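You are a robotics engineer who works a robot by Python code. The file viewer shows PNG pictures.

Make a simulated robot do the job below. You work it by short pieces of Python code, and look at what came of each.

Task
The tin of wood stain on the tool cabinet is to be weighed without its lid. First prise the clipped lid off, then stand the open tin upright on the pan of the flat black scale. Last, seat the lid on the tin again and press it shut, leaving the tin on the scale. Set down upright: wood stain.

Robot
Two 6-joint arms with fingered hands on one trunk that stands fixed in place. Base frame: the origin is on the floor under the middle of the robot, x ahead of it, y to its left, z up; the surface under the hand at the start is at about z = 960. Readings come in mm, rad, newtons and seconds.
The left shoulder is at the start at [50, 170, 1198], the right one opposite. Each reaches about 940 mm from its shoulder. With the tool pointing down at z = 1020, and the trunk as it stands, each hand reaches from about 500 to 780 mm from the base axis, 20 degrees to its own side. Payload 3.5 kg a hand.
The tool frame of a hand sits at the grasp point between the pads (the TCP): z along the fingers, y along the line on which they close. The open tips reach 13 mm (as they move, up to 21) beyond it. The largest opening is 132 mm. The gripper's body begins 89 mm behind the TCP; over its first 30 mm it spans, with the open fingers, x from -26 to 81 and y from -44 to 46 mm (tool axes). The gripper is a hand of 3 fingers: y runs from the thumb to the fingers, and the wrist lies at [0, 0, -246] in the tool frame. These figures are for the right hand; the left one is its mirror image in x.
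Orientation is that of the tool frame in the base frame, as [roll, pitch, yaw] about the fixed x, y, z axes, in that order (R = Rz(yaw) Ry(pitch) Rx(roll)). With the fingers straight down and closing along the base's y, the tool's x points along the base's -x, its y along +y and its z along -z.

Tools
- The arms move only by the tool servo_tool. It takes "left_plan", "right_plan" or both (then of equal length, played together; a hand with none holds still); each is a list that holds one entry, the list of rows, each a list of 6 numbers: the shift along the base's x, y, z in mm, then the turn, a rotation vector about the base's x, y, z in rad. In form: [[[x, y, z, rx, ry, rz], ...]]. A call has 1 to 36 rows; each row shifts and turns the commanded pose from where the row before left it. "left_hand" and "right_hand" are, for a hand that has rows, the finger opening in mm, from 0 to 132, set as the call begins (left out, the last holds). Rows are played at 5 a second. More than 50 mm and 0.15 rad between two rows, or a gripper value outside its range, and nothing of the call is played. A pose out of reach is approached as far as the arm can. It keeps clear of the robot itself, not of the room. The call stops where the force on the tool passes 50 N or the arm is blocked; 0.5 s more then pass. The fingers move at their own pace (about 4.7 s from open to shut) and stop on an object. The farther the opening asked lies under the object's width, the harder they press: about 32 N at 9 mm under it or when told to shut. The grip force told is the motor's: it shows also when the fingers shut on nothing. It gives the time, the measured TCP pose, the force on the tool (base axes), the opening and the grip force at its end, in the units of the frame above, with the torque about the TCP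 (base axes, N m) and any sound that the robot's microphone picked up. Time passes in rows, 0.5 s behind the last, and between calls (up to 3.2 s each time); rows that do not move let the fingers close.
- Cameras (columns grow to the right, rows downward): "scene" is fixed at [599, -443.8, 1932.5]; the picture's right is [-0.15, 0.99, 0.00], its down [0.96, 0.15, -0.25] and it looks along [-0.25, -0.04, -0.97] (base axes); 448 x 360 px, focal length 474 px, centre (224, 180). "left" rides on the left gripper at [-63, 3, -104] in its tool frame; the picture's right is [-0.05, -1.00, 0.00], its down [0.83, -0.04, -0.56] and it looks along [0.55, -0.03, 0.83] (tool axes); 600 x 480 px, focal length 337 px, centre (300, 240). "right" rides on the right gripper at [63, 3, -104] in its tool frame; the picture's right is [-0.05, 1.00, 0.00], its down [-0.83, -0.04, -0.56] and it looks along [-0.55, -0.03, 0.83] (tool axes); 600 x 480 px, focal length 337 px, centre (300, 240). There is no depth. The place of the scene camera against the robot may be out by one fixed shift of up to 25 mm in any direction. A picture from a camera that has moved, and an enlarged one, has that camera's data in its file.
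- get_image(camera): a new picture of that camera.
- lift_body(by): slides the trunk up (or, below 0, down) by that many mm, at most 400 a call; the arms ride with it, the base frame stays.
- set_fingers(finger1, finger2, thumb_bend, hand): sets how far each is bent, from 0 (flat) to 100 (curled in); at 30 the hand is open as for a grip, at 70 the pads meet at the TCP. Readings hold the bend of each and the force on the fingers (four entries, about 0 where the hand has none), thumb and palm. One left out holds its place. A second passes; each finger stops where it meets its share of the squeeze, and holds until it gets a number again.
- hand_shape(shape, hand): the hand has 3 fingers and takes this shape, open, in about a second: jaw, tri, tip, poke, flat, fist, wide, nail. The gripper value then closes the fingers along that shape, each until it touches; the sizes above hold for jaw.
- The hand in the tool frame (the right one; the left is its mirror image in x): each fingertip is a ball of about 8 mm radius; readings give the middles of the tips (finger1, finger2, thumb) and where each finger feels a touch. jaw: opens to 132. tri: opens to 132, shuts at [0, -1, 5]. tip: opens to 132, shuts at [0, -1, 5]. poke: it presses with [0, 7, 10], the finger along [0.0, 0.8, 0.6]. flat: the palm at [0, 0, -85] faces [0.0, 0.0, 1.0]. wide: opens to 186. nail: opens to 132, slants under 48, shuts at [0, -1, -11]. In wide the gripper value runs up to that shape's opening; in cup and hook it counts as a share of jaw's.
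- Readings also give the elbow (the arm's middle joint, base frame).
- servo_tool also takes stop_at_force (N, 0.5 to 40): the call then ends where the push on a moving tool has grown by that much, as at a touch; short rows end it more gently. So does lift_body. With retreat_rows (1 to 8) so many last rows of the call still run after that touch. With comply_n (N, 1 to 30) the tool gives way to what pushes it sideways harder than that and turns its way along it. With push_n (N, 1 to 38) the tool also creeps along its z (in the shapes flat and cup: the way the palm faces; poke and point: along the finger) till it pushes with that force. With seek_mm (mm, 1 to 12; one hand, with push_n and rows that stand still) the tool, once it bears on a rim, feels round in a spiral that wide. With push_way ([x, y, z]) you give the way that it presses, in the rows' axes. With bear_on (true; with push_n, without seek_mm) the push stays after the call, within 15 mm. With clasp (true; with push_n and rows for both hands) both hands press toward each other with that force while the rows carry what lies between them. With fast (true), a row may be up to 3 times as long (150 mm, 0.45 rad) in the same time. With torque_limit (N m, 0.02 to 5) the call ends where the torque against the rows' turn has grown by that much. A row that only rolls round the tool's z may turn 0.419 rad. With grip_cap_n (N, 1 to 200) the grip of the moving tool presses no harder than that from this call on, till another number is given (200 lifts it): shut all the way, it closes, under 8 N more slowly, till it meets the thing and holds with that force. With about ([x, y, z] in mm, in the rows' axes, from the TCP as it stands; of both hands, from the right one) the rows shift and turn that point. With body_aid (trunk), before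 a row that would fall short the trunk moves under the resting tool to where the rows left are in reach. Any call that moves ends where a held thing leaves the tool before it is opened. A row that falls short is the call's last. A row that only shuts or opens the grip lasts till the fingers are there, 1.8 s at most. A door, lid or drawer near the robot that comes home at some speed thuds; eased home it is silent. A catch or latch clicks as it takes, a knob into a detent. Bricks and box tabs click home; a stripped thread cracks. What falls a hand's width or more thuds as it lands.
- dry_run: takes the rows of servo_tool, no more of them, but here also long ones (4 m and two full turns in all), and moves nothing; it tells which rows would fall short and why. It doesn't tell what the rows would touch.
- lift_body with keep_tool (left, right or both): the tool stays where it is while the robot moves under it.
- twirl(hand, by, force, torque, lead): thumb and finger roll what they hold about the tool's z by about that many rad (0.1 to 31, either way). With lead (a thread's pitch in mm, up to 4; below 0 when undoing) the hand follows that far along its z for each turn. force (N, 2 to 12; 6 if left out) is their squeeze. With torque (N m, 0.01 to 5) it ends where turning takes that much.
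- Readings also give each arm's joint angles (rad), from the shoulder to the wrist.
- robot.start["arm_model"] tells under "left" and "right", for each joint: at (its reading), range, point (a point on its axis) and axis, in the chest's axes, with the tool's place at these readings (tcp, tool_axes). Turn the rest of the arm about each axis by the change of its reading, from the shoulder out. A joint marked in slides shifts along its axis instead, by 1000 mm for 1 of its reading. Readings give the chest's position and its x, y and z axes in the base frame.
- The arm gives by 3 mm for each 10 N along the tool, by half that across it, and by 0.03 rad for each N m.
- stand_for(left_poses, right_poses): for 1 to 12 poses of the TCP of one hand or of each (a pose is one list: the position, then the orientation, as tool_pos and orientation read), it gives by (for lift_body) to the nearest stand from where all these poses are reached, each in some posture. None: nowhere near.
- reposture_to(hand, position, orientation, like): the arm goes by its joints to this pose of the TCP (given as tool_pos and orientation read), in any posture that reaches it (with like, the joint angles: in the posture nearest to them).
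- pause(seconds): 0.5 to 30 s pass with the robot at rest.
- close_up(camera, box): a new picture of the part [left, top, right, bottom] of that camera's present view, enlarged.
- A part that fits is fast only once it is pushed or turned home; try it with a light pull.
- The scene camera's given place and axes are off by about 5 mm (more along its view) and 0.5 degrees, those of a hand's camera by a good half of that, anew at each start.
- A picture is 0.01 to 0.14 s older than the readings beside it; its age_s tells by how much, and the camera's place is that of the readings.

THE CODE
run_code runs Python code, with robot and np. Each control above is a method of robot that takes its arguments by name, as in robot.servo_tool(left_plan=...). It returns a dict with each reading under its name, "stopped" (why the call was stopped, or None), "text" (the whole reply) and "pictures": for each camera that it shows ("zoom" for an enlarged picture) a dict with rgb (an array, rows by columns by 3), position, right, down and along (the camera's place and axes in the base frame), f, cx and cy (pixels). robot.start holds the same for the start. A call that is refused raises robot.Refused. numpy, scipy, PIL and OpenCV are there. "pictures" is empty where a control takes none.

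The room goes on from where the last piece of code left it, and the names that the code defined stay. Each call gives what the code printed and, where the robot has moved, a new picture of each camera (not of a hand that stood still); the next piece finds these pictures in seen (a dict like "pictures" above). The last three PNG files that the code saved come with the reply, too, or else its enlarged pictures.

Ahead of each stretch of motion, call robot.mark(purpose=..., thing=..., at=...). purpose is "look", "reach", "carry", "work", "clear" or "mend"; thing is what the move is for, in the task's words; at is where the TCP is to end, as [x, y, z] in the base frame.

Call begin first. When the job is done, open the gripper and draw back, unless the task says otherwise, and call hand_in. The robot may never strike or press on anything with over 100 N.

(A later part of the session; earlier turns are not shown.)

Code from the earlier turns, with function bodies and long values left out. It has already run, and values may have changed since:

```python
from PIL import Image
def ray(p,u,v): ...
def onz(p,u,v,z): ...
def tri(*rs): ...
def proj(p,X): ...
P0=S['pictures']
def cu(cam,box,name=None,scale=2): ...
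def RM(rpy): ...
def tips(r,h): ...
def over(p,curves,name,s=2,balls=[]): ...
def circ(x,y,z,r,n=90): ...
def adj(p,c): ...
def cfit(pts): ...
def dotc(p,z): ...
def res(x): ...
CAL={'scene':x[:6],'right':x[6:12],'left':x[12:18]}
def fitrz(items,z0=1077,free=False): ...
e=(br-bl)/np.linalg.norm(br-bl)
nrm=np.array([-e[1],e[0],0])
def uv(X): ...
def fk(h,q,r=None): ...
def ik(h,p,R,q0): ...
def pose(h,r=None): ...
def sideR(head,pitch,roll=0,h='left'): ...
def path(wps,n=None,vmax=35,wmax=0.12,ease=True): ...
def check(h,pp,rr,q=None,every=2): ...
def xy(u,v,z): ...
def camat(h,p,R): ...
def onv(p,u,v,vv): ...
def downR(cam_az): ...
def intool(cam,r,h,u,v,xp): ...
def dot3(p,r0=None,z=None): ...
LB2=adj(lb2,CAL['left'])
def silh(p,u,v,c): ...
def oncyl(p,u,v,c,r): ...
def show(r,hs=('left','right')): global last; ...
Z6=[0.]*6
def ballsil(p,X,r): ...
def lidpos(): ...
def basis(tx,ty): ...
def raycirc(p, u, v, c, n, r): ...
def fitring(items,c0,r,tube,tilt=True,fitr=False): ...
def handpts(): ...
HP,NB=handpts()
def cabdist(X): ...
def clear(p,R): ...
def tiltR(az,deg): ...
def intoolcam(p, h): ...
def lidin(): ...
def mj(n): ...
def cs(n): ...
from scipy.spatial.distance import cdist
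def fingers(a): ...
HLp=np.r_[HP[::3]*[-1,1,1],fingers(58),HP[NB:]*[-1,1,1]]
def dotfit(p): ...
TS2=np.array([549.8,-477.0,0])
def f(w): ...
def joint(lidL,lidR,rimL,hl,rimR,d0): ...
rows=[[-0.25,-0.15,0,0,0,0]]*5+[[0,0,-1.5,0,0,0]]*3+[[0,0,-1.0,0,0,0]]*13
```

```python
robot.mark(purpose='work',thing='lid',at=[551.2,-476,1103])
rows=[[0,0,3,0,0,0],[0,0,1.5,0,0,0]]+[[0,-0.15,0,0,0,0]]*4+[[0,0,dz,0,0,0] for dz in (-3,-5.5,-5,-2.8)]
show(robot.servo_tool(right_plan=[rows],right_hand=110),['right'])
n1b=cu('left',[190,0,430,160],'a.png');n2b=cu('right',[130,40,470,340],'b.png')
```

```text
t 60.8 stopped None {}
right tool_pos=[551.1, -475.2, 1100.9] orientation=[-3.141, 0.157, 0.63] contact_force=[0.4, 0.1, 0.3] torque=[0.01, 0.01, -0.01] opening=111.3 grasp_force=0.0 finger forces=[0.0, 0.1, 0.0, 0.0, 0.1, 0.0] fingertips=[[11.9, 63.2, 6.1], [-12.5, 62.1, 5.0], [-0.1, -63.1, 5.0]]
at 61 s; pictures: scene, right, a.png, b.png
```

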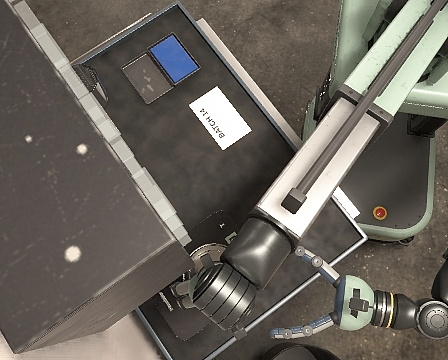

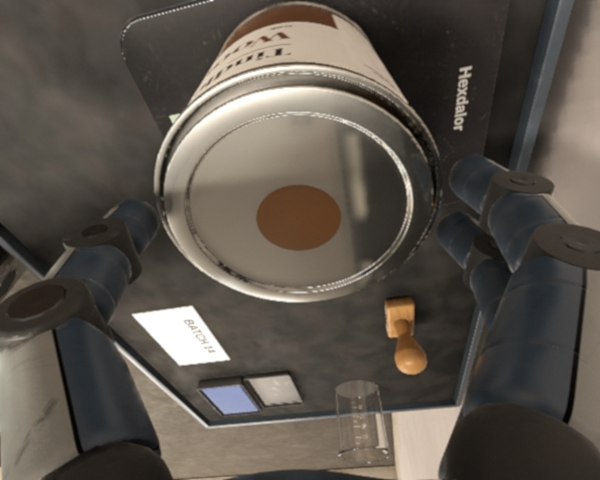

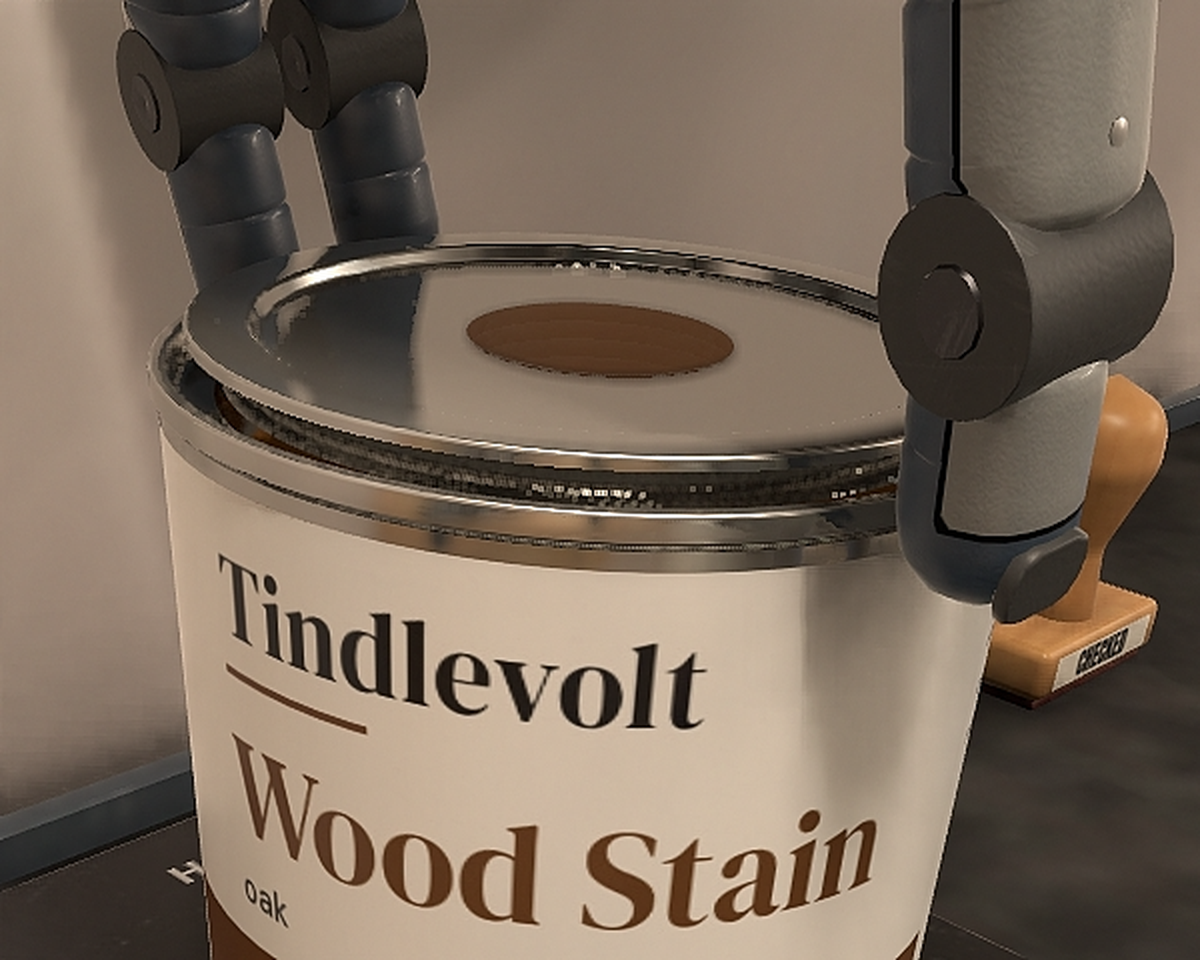

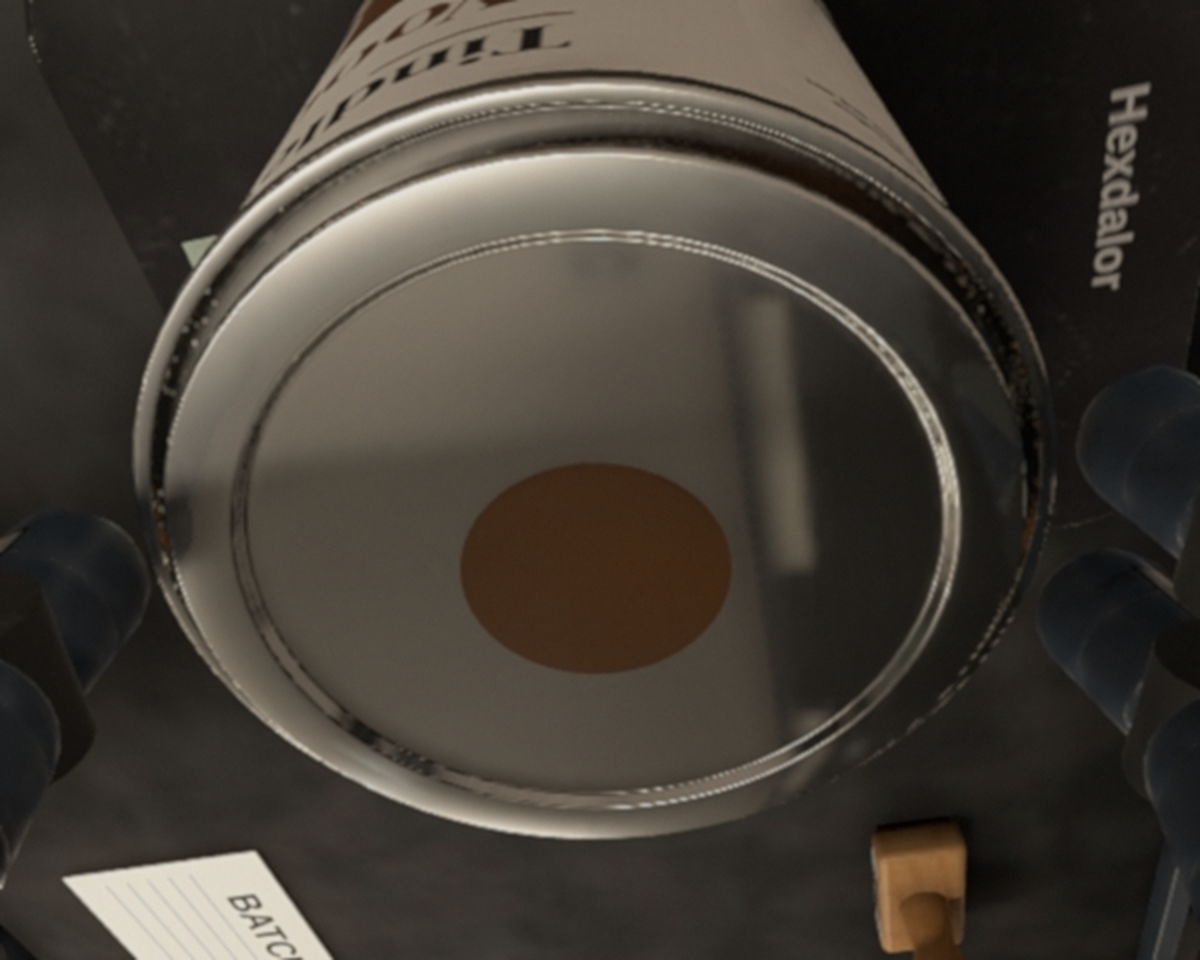

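```python
show(robot.servo_tool(right_plan=[[[0,0,1.8,0,0,0],Z6,Z6,Z6]],right_hand=94,grip_cap_n=4),['right'])
ia=cu('left',[190,0,430,160]);da=cu('left',[330,205,450,301])
show(robot.servo_tool(right_plan=[[[0,0,0.4,0,0,0]]*3+[Z6,Z6]]),['right'])
ib=cu('left',[190,0,430,160]);db=cu('left',[330,205,450,301])
Image.fromarray(np.vstack([np.hstack([ia['rgb'],ib['rgb']]),np.hstack([da['rgb'],db['rgb']])])).save('a.png')
```

```text
t 62.1 stopped None {'left_mean force': [-0.17, -0.11, 0.07], 'right_mean force': [0.37, -0.34, -0.02], 'right_touch': [[10.5, 49.5, 4.8], [-10.8, 51.4, 4.7], [0.0, -52.2, 5.7]]}
right tool_pos=[551.3, -475.6, 1101.9] orientation=[-3.14, 0.157, 0.63] contact_force=[-0.5, -1.7, 0.6] torque=[-0.03, 0.0, 0.0] opening=98.4 grasp_force=4.4 finger forces=[1.5, 2.5, 0.0, 0.0, 2.7, 0.0] fingertips=[[12.1, 57.4, 5.1], [-12.0, 57.0, 4.7], [-0.3, -58.9, 4.2]]
t 63.2 stopped None {'left_mean force': [0.26, 0.04, -0.22], 'right_mean force': [0.1, -0.38, -0.93], 'right_touch': [[10.2, 49.8, 5.8], [-10.2, 50.2, 6.7], [0.0, -52.5, 6.0]]}
right tool_pos=[551.3, -475.4, 1102.3] orientation=[-3.14, 0.157, 0.63] contact_force=[0.6, 0.1, -1.8] torque=[0.02, 0.03, -0.02] opening=98.1 grasp_force=4.1 finger forces=[1.2, 2.6, 0.1, 0.1, 2.9, 0.0] fingertips=[[12.1, 57.4, 5.1], [-12.0, 57.0, 4.7], [-0.6, -60.2, 3.7]]
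at 63 s; pictures: scene, right, a.png
```

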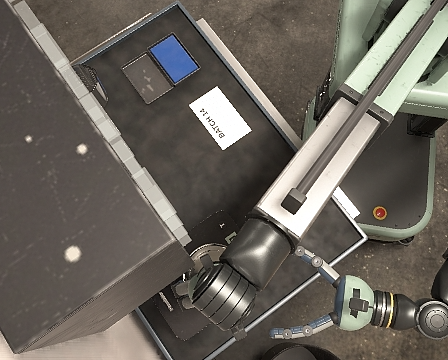

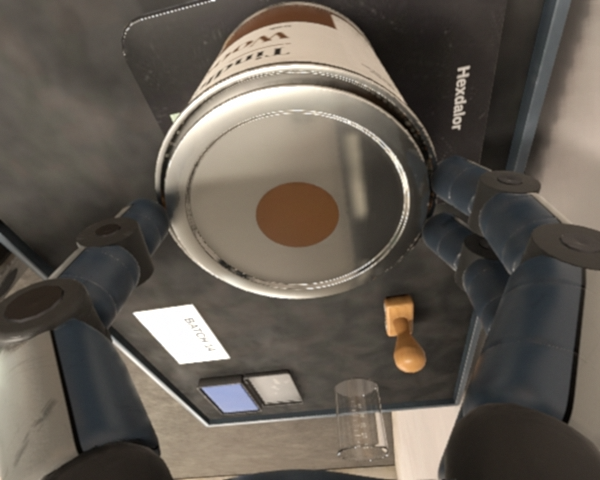

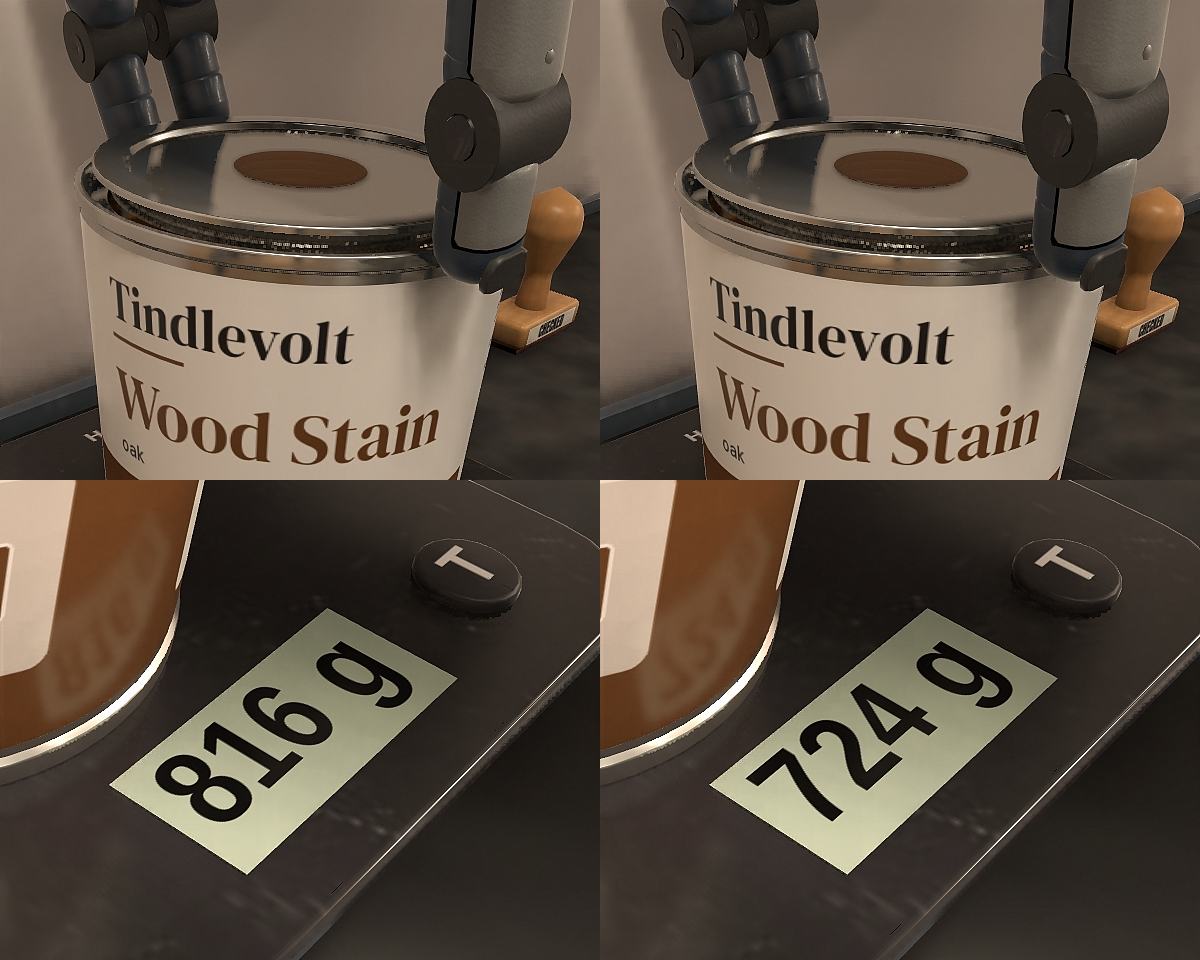

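```python
pR,R_=pose('right');END=xy(-160,265,1175)
wps=[(pR,R_),(pR+[0,0,22]+1.5*e+1.5*nrm,R_),(xy(-97,180,1138),R_),(xy(-112,218,1154),R_),(END,R_)]
rows,pp,rr=path(wps,vmax=16)
cl=[]
for p_,r_ in zip(pp,rr):
    Rr=r_.as_matrix();pL,RL_=pose('left');F=p_+fingers(68)@Rr.T
    tin=np.hypot(np.maximum(np.linalg.norm(F[:,:2]-TS2[:2],axis=1)-54,0),np.maximum(F[:,2]-1100,0)).min()-9
    cl.append([*clear(p_,Rr),cabdist(p_+fingers(75)@Rr.T).min()-11,cdist(np.r_[p_+HP@Rr.T,F],pL+np.r_[HLp,fingers(75)]@RL_.T).min()-20,tin])
cl=np.array(cl);print(cl.min(0));assert cl.min()>1.5
robot.mark(purpose='clear',thing='closed tin of wood stain',at=END.tolist())
show(robot.servo_tool(right_plan=[[[0,0,-0.5,0,0,0],Z6,Z6,Z6]+rows],right_hand=126,grip_cap_n=200))
cu('left',[180,20,480,300],'a.png');cu('scene',[160,210,280,320],'b.png');cu('left',[205,30,415,130],'c.png')
```

```text
[ 7.     7.    18.     8.818 51.393  5.393]
t 67.8 stopped None {'right hand out of reach, approached as far as the arm can': 'row 14 (row 14: joint 5 at its end (1 is at the shoulder); short by 17.0 mm and 0.017 rad)'}
left tool_pos=[554.6, -351.1, 1076.4] orientation=[3.124, 1.452, 1.519] contact_force=[0.7, 0.0, -0.8] torque=[0.02, 0.01, -0.05] opening=130.6 grasp_force=0.0 finger forces=[0.0, 0.1, 0.0, 0.0, 0.1, 0.0] fingertips=[[-11.6, 73.8, 4.6], [12.0, 73.9, 4.9], [0.5, -75.5, 2.9]]
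right tool_pos=[473.2, -437.4, 1161.1] orientation=[3.138, 0.149, 0.63] contact_force=[0.7, 0.4, -0.6] torque=[-0.01, 0.03, -0.03] opening=126.7 grasp_force=0.2 finger forces=[0.0, 0.1, 0.1, 0.0, 0.1, 0.1] fingertips=[[12.3, 70.3, 5.7], [-11.7, 71.1, 5.5], [0.1, -73.2, 4.2]]
at 68 s; pictures: scene, right, a.png, b.png, c.png
```

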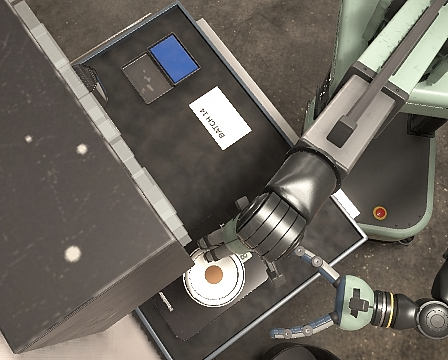

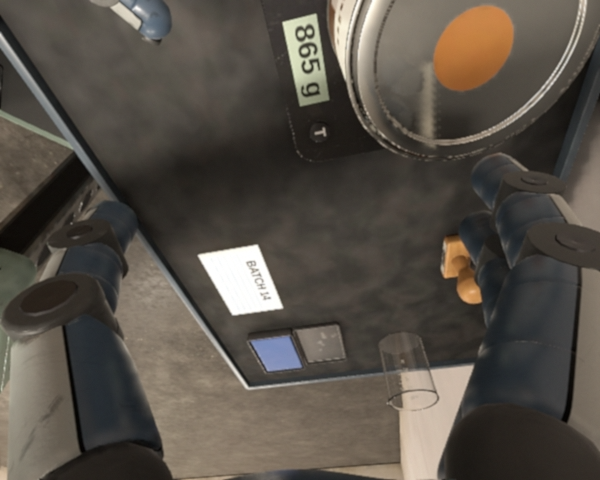

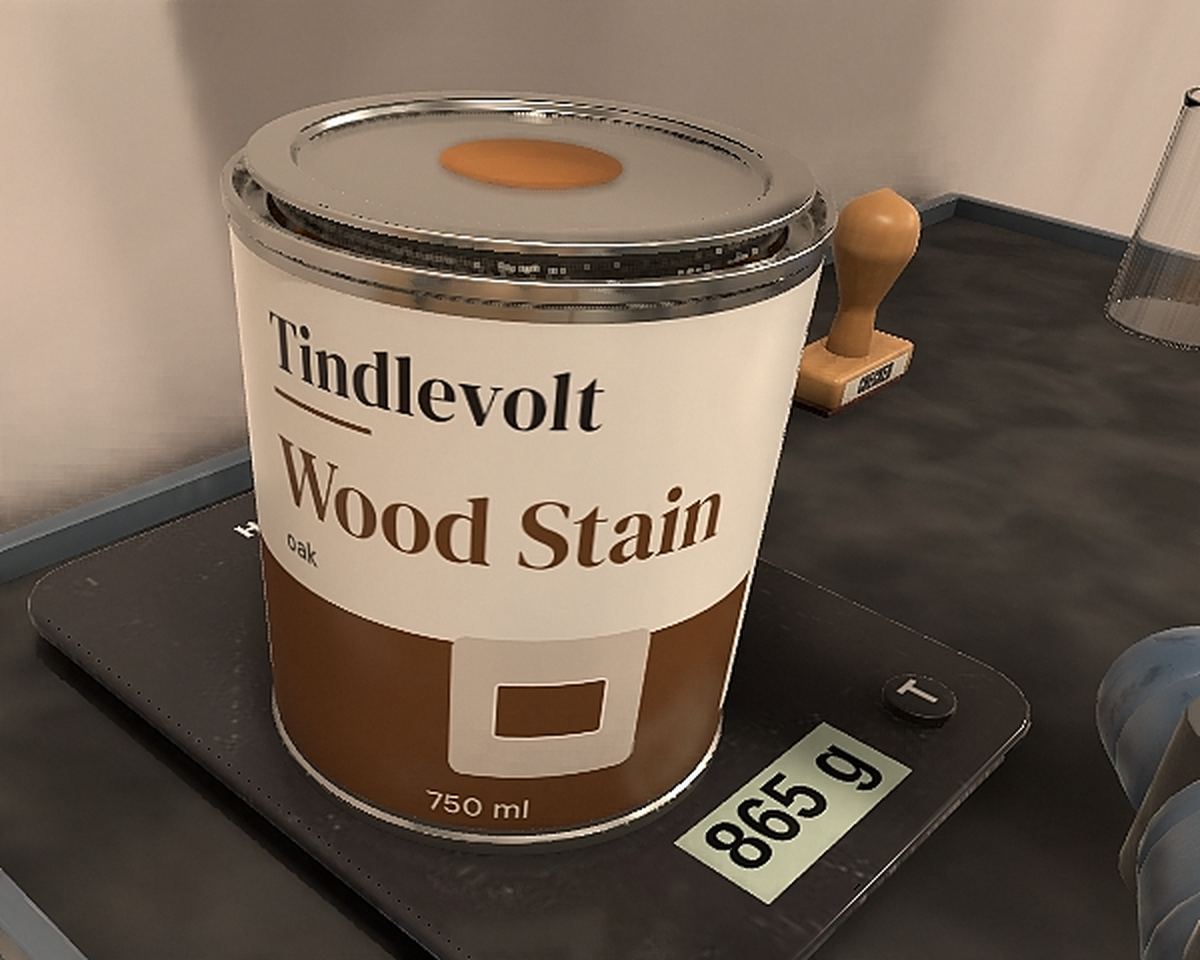

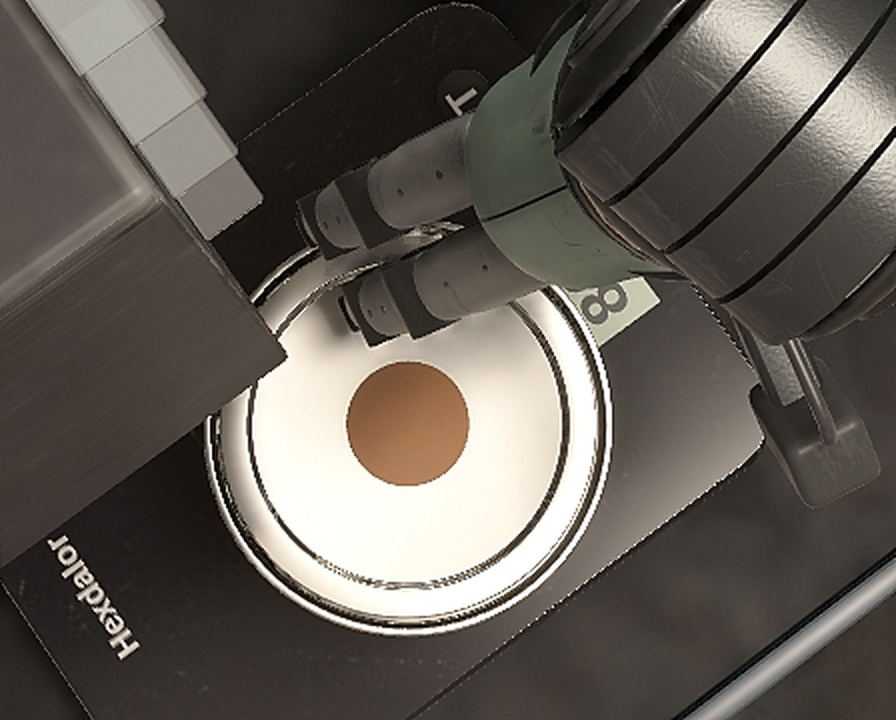

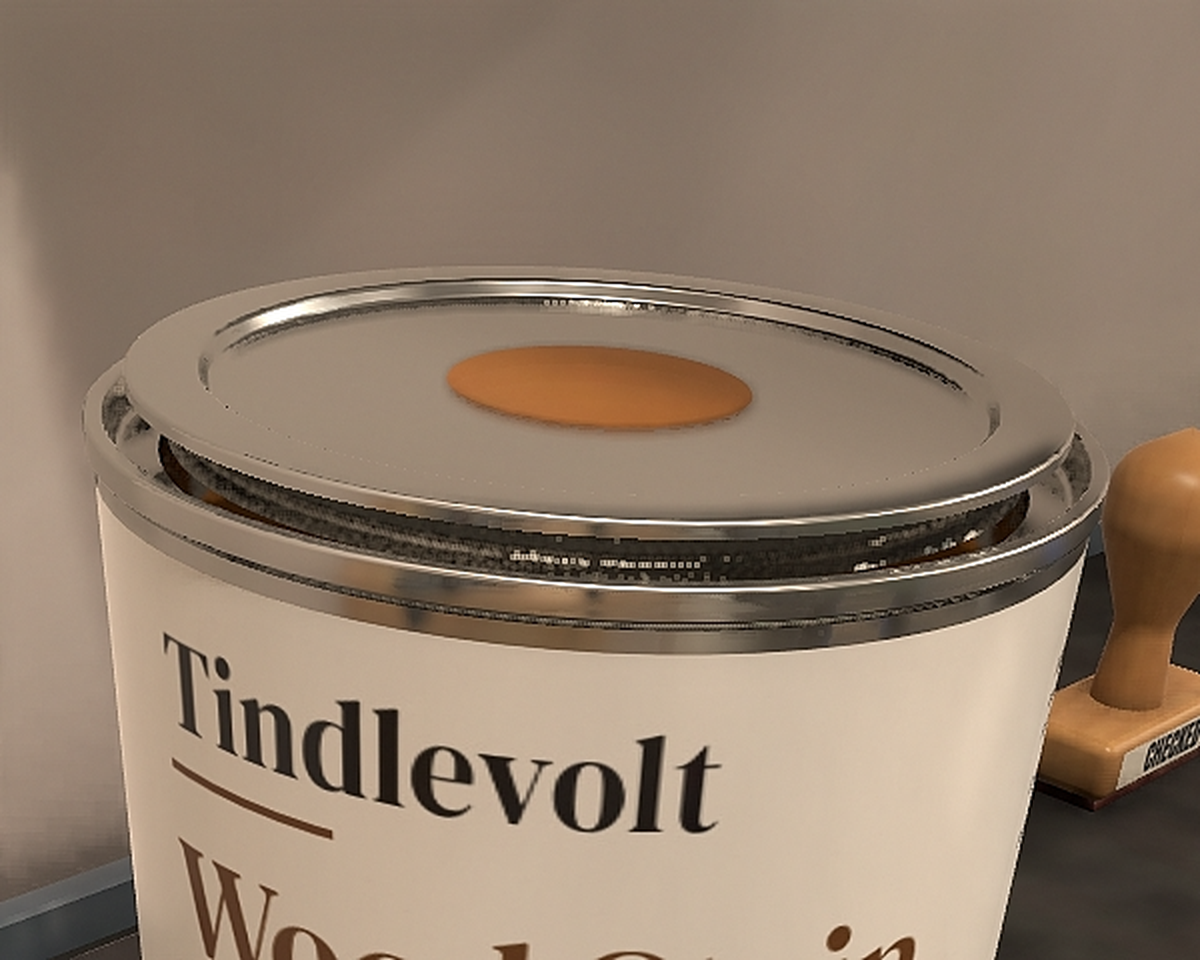

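```python
pR,R_=pose('right');END=xy(-225,236,1160)
rows,pp,rr=path([(pR,R_),(END,R_)],vmax=24)
dr=robot.dry_run(right_plan=[rows])['text'];print(dr,[clear(p_,R_).min() for p_ in pp])
if dr.startswith('every row'):
    robot.mark(purpose='clear',thing='closed tin of wood stain',at=END.tolist())
    show(robot.servo_tool(right_plan=[rows]),['right'])
F=adj(cu('left',[205,30,415,130],'a.png'),CAL['left'])
c=np.array([547.2,-479.6]);print('flange over rim now',oncyl(F,350,260,c,49.3)-oncyl(F,350,295,c,53.6))
c=np.array([322.5,-604.2]);print('at start',oncyl(LB2,350,320/2,c,49.3)-oncyl(LB2,350,580/2,c,53.6))
g=robot.get_image(camera='scene')['pictures']['scene']['rgb']
Image.fromarray(np.hstack([P0['scene']['rgb'],g])).resize((1568,630),Image.LANCZOS).save('b.png')
```

```text
every row is in reach
right fingertips at the last pose, as now bent (base frame): [[455.0, -552.0, 1152.0], [436.0, -566.0, 1156.0], [360.0, -443.0, 1154.0]] [np.float64(33.0), np.float64(32.0), np.float64(31.0), np.float64(32.0), np.float64(33.0), np.float64(34.0), np.float64(35.0)]
t 69.4 stopped None {}
right tool_pos=[405.2, -501.2, 1158.9] orientation=[3.138, 0.149, 0.63] contact_force=[0.0, 0.2, -0.3] torque=[0.03, -0.03, -0.03] opening=126.7 grasp_force=0.0 finger forces=[0.1, 0.0, 0.0, 0.0, 0.0, 0.0] fingertips=[[12.3, 70.3, 5.7], [-11.7, 71.1, 5.5], [0.1, -73.2, 4.2]]
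flange over rim now 4.444718185656029
at start 3.824915109063795
at 69 s; pictures: scene, right, a.png, b.png
```

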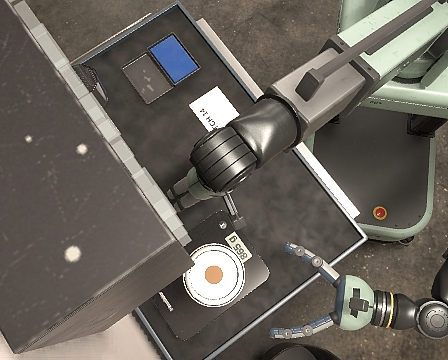

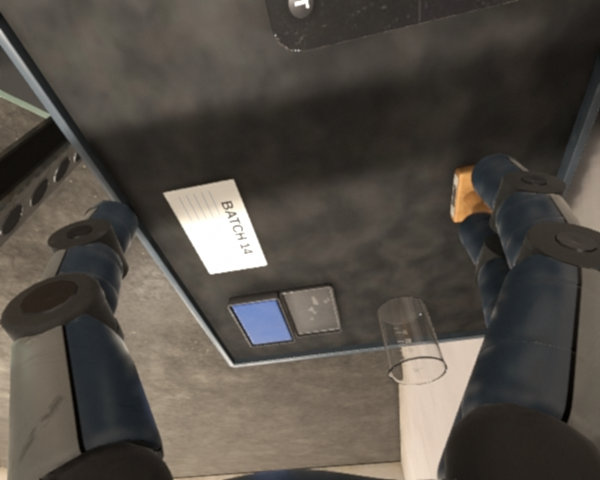

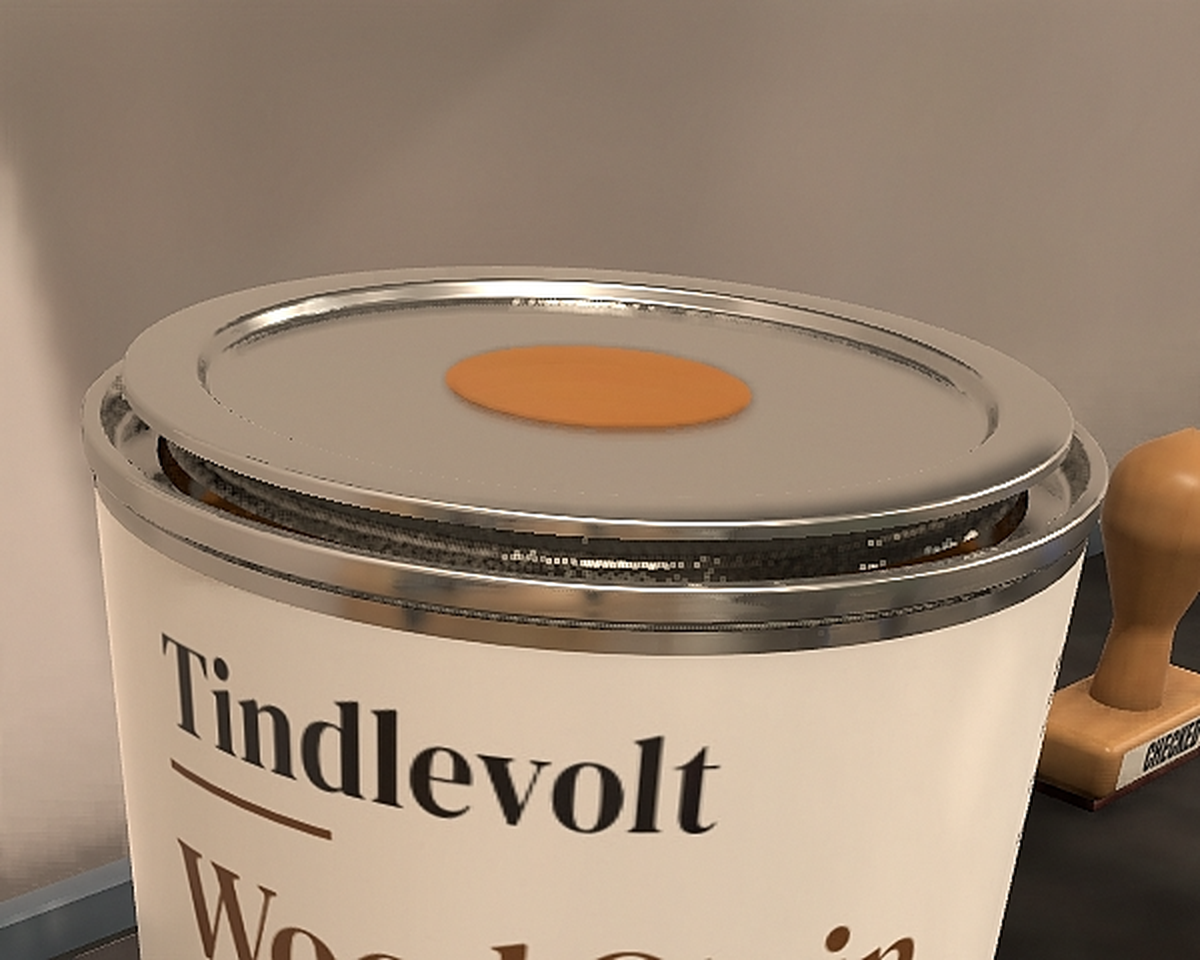

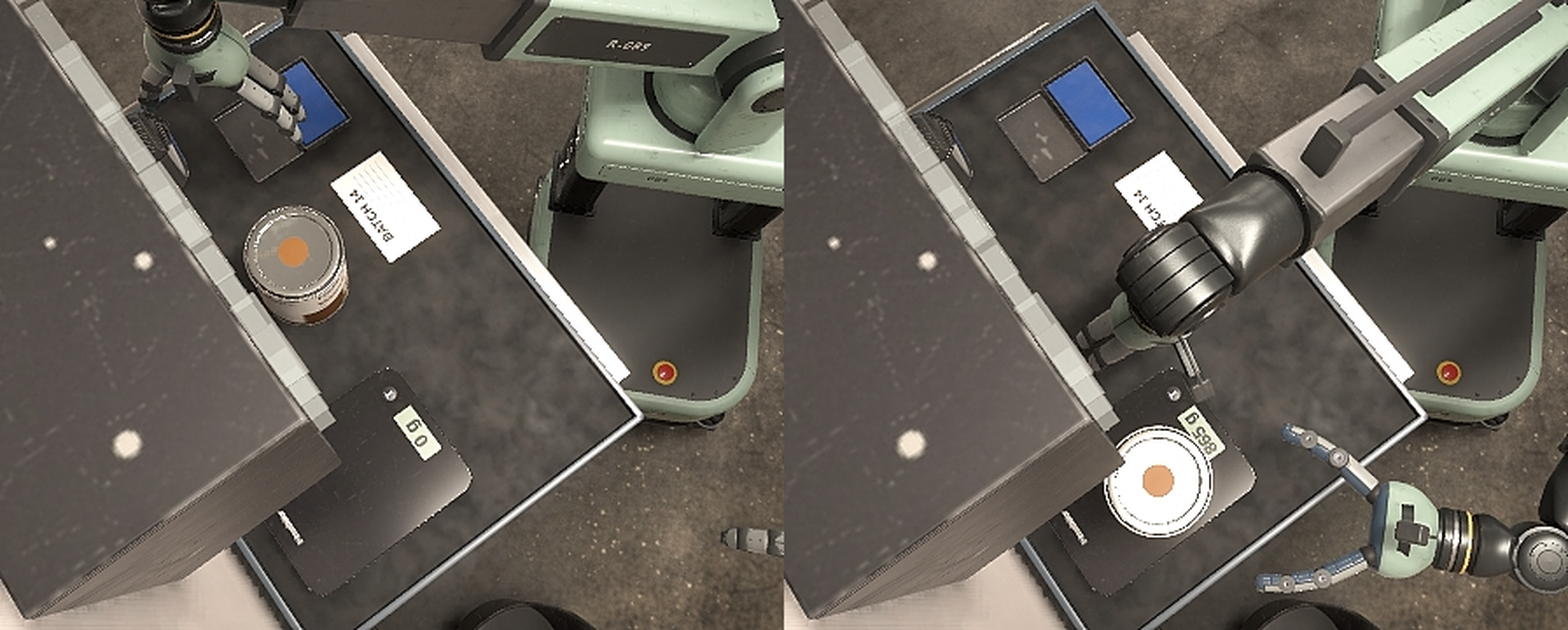

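Request:
hand_in()

```text
Handed in.
```

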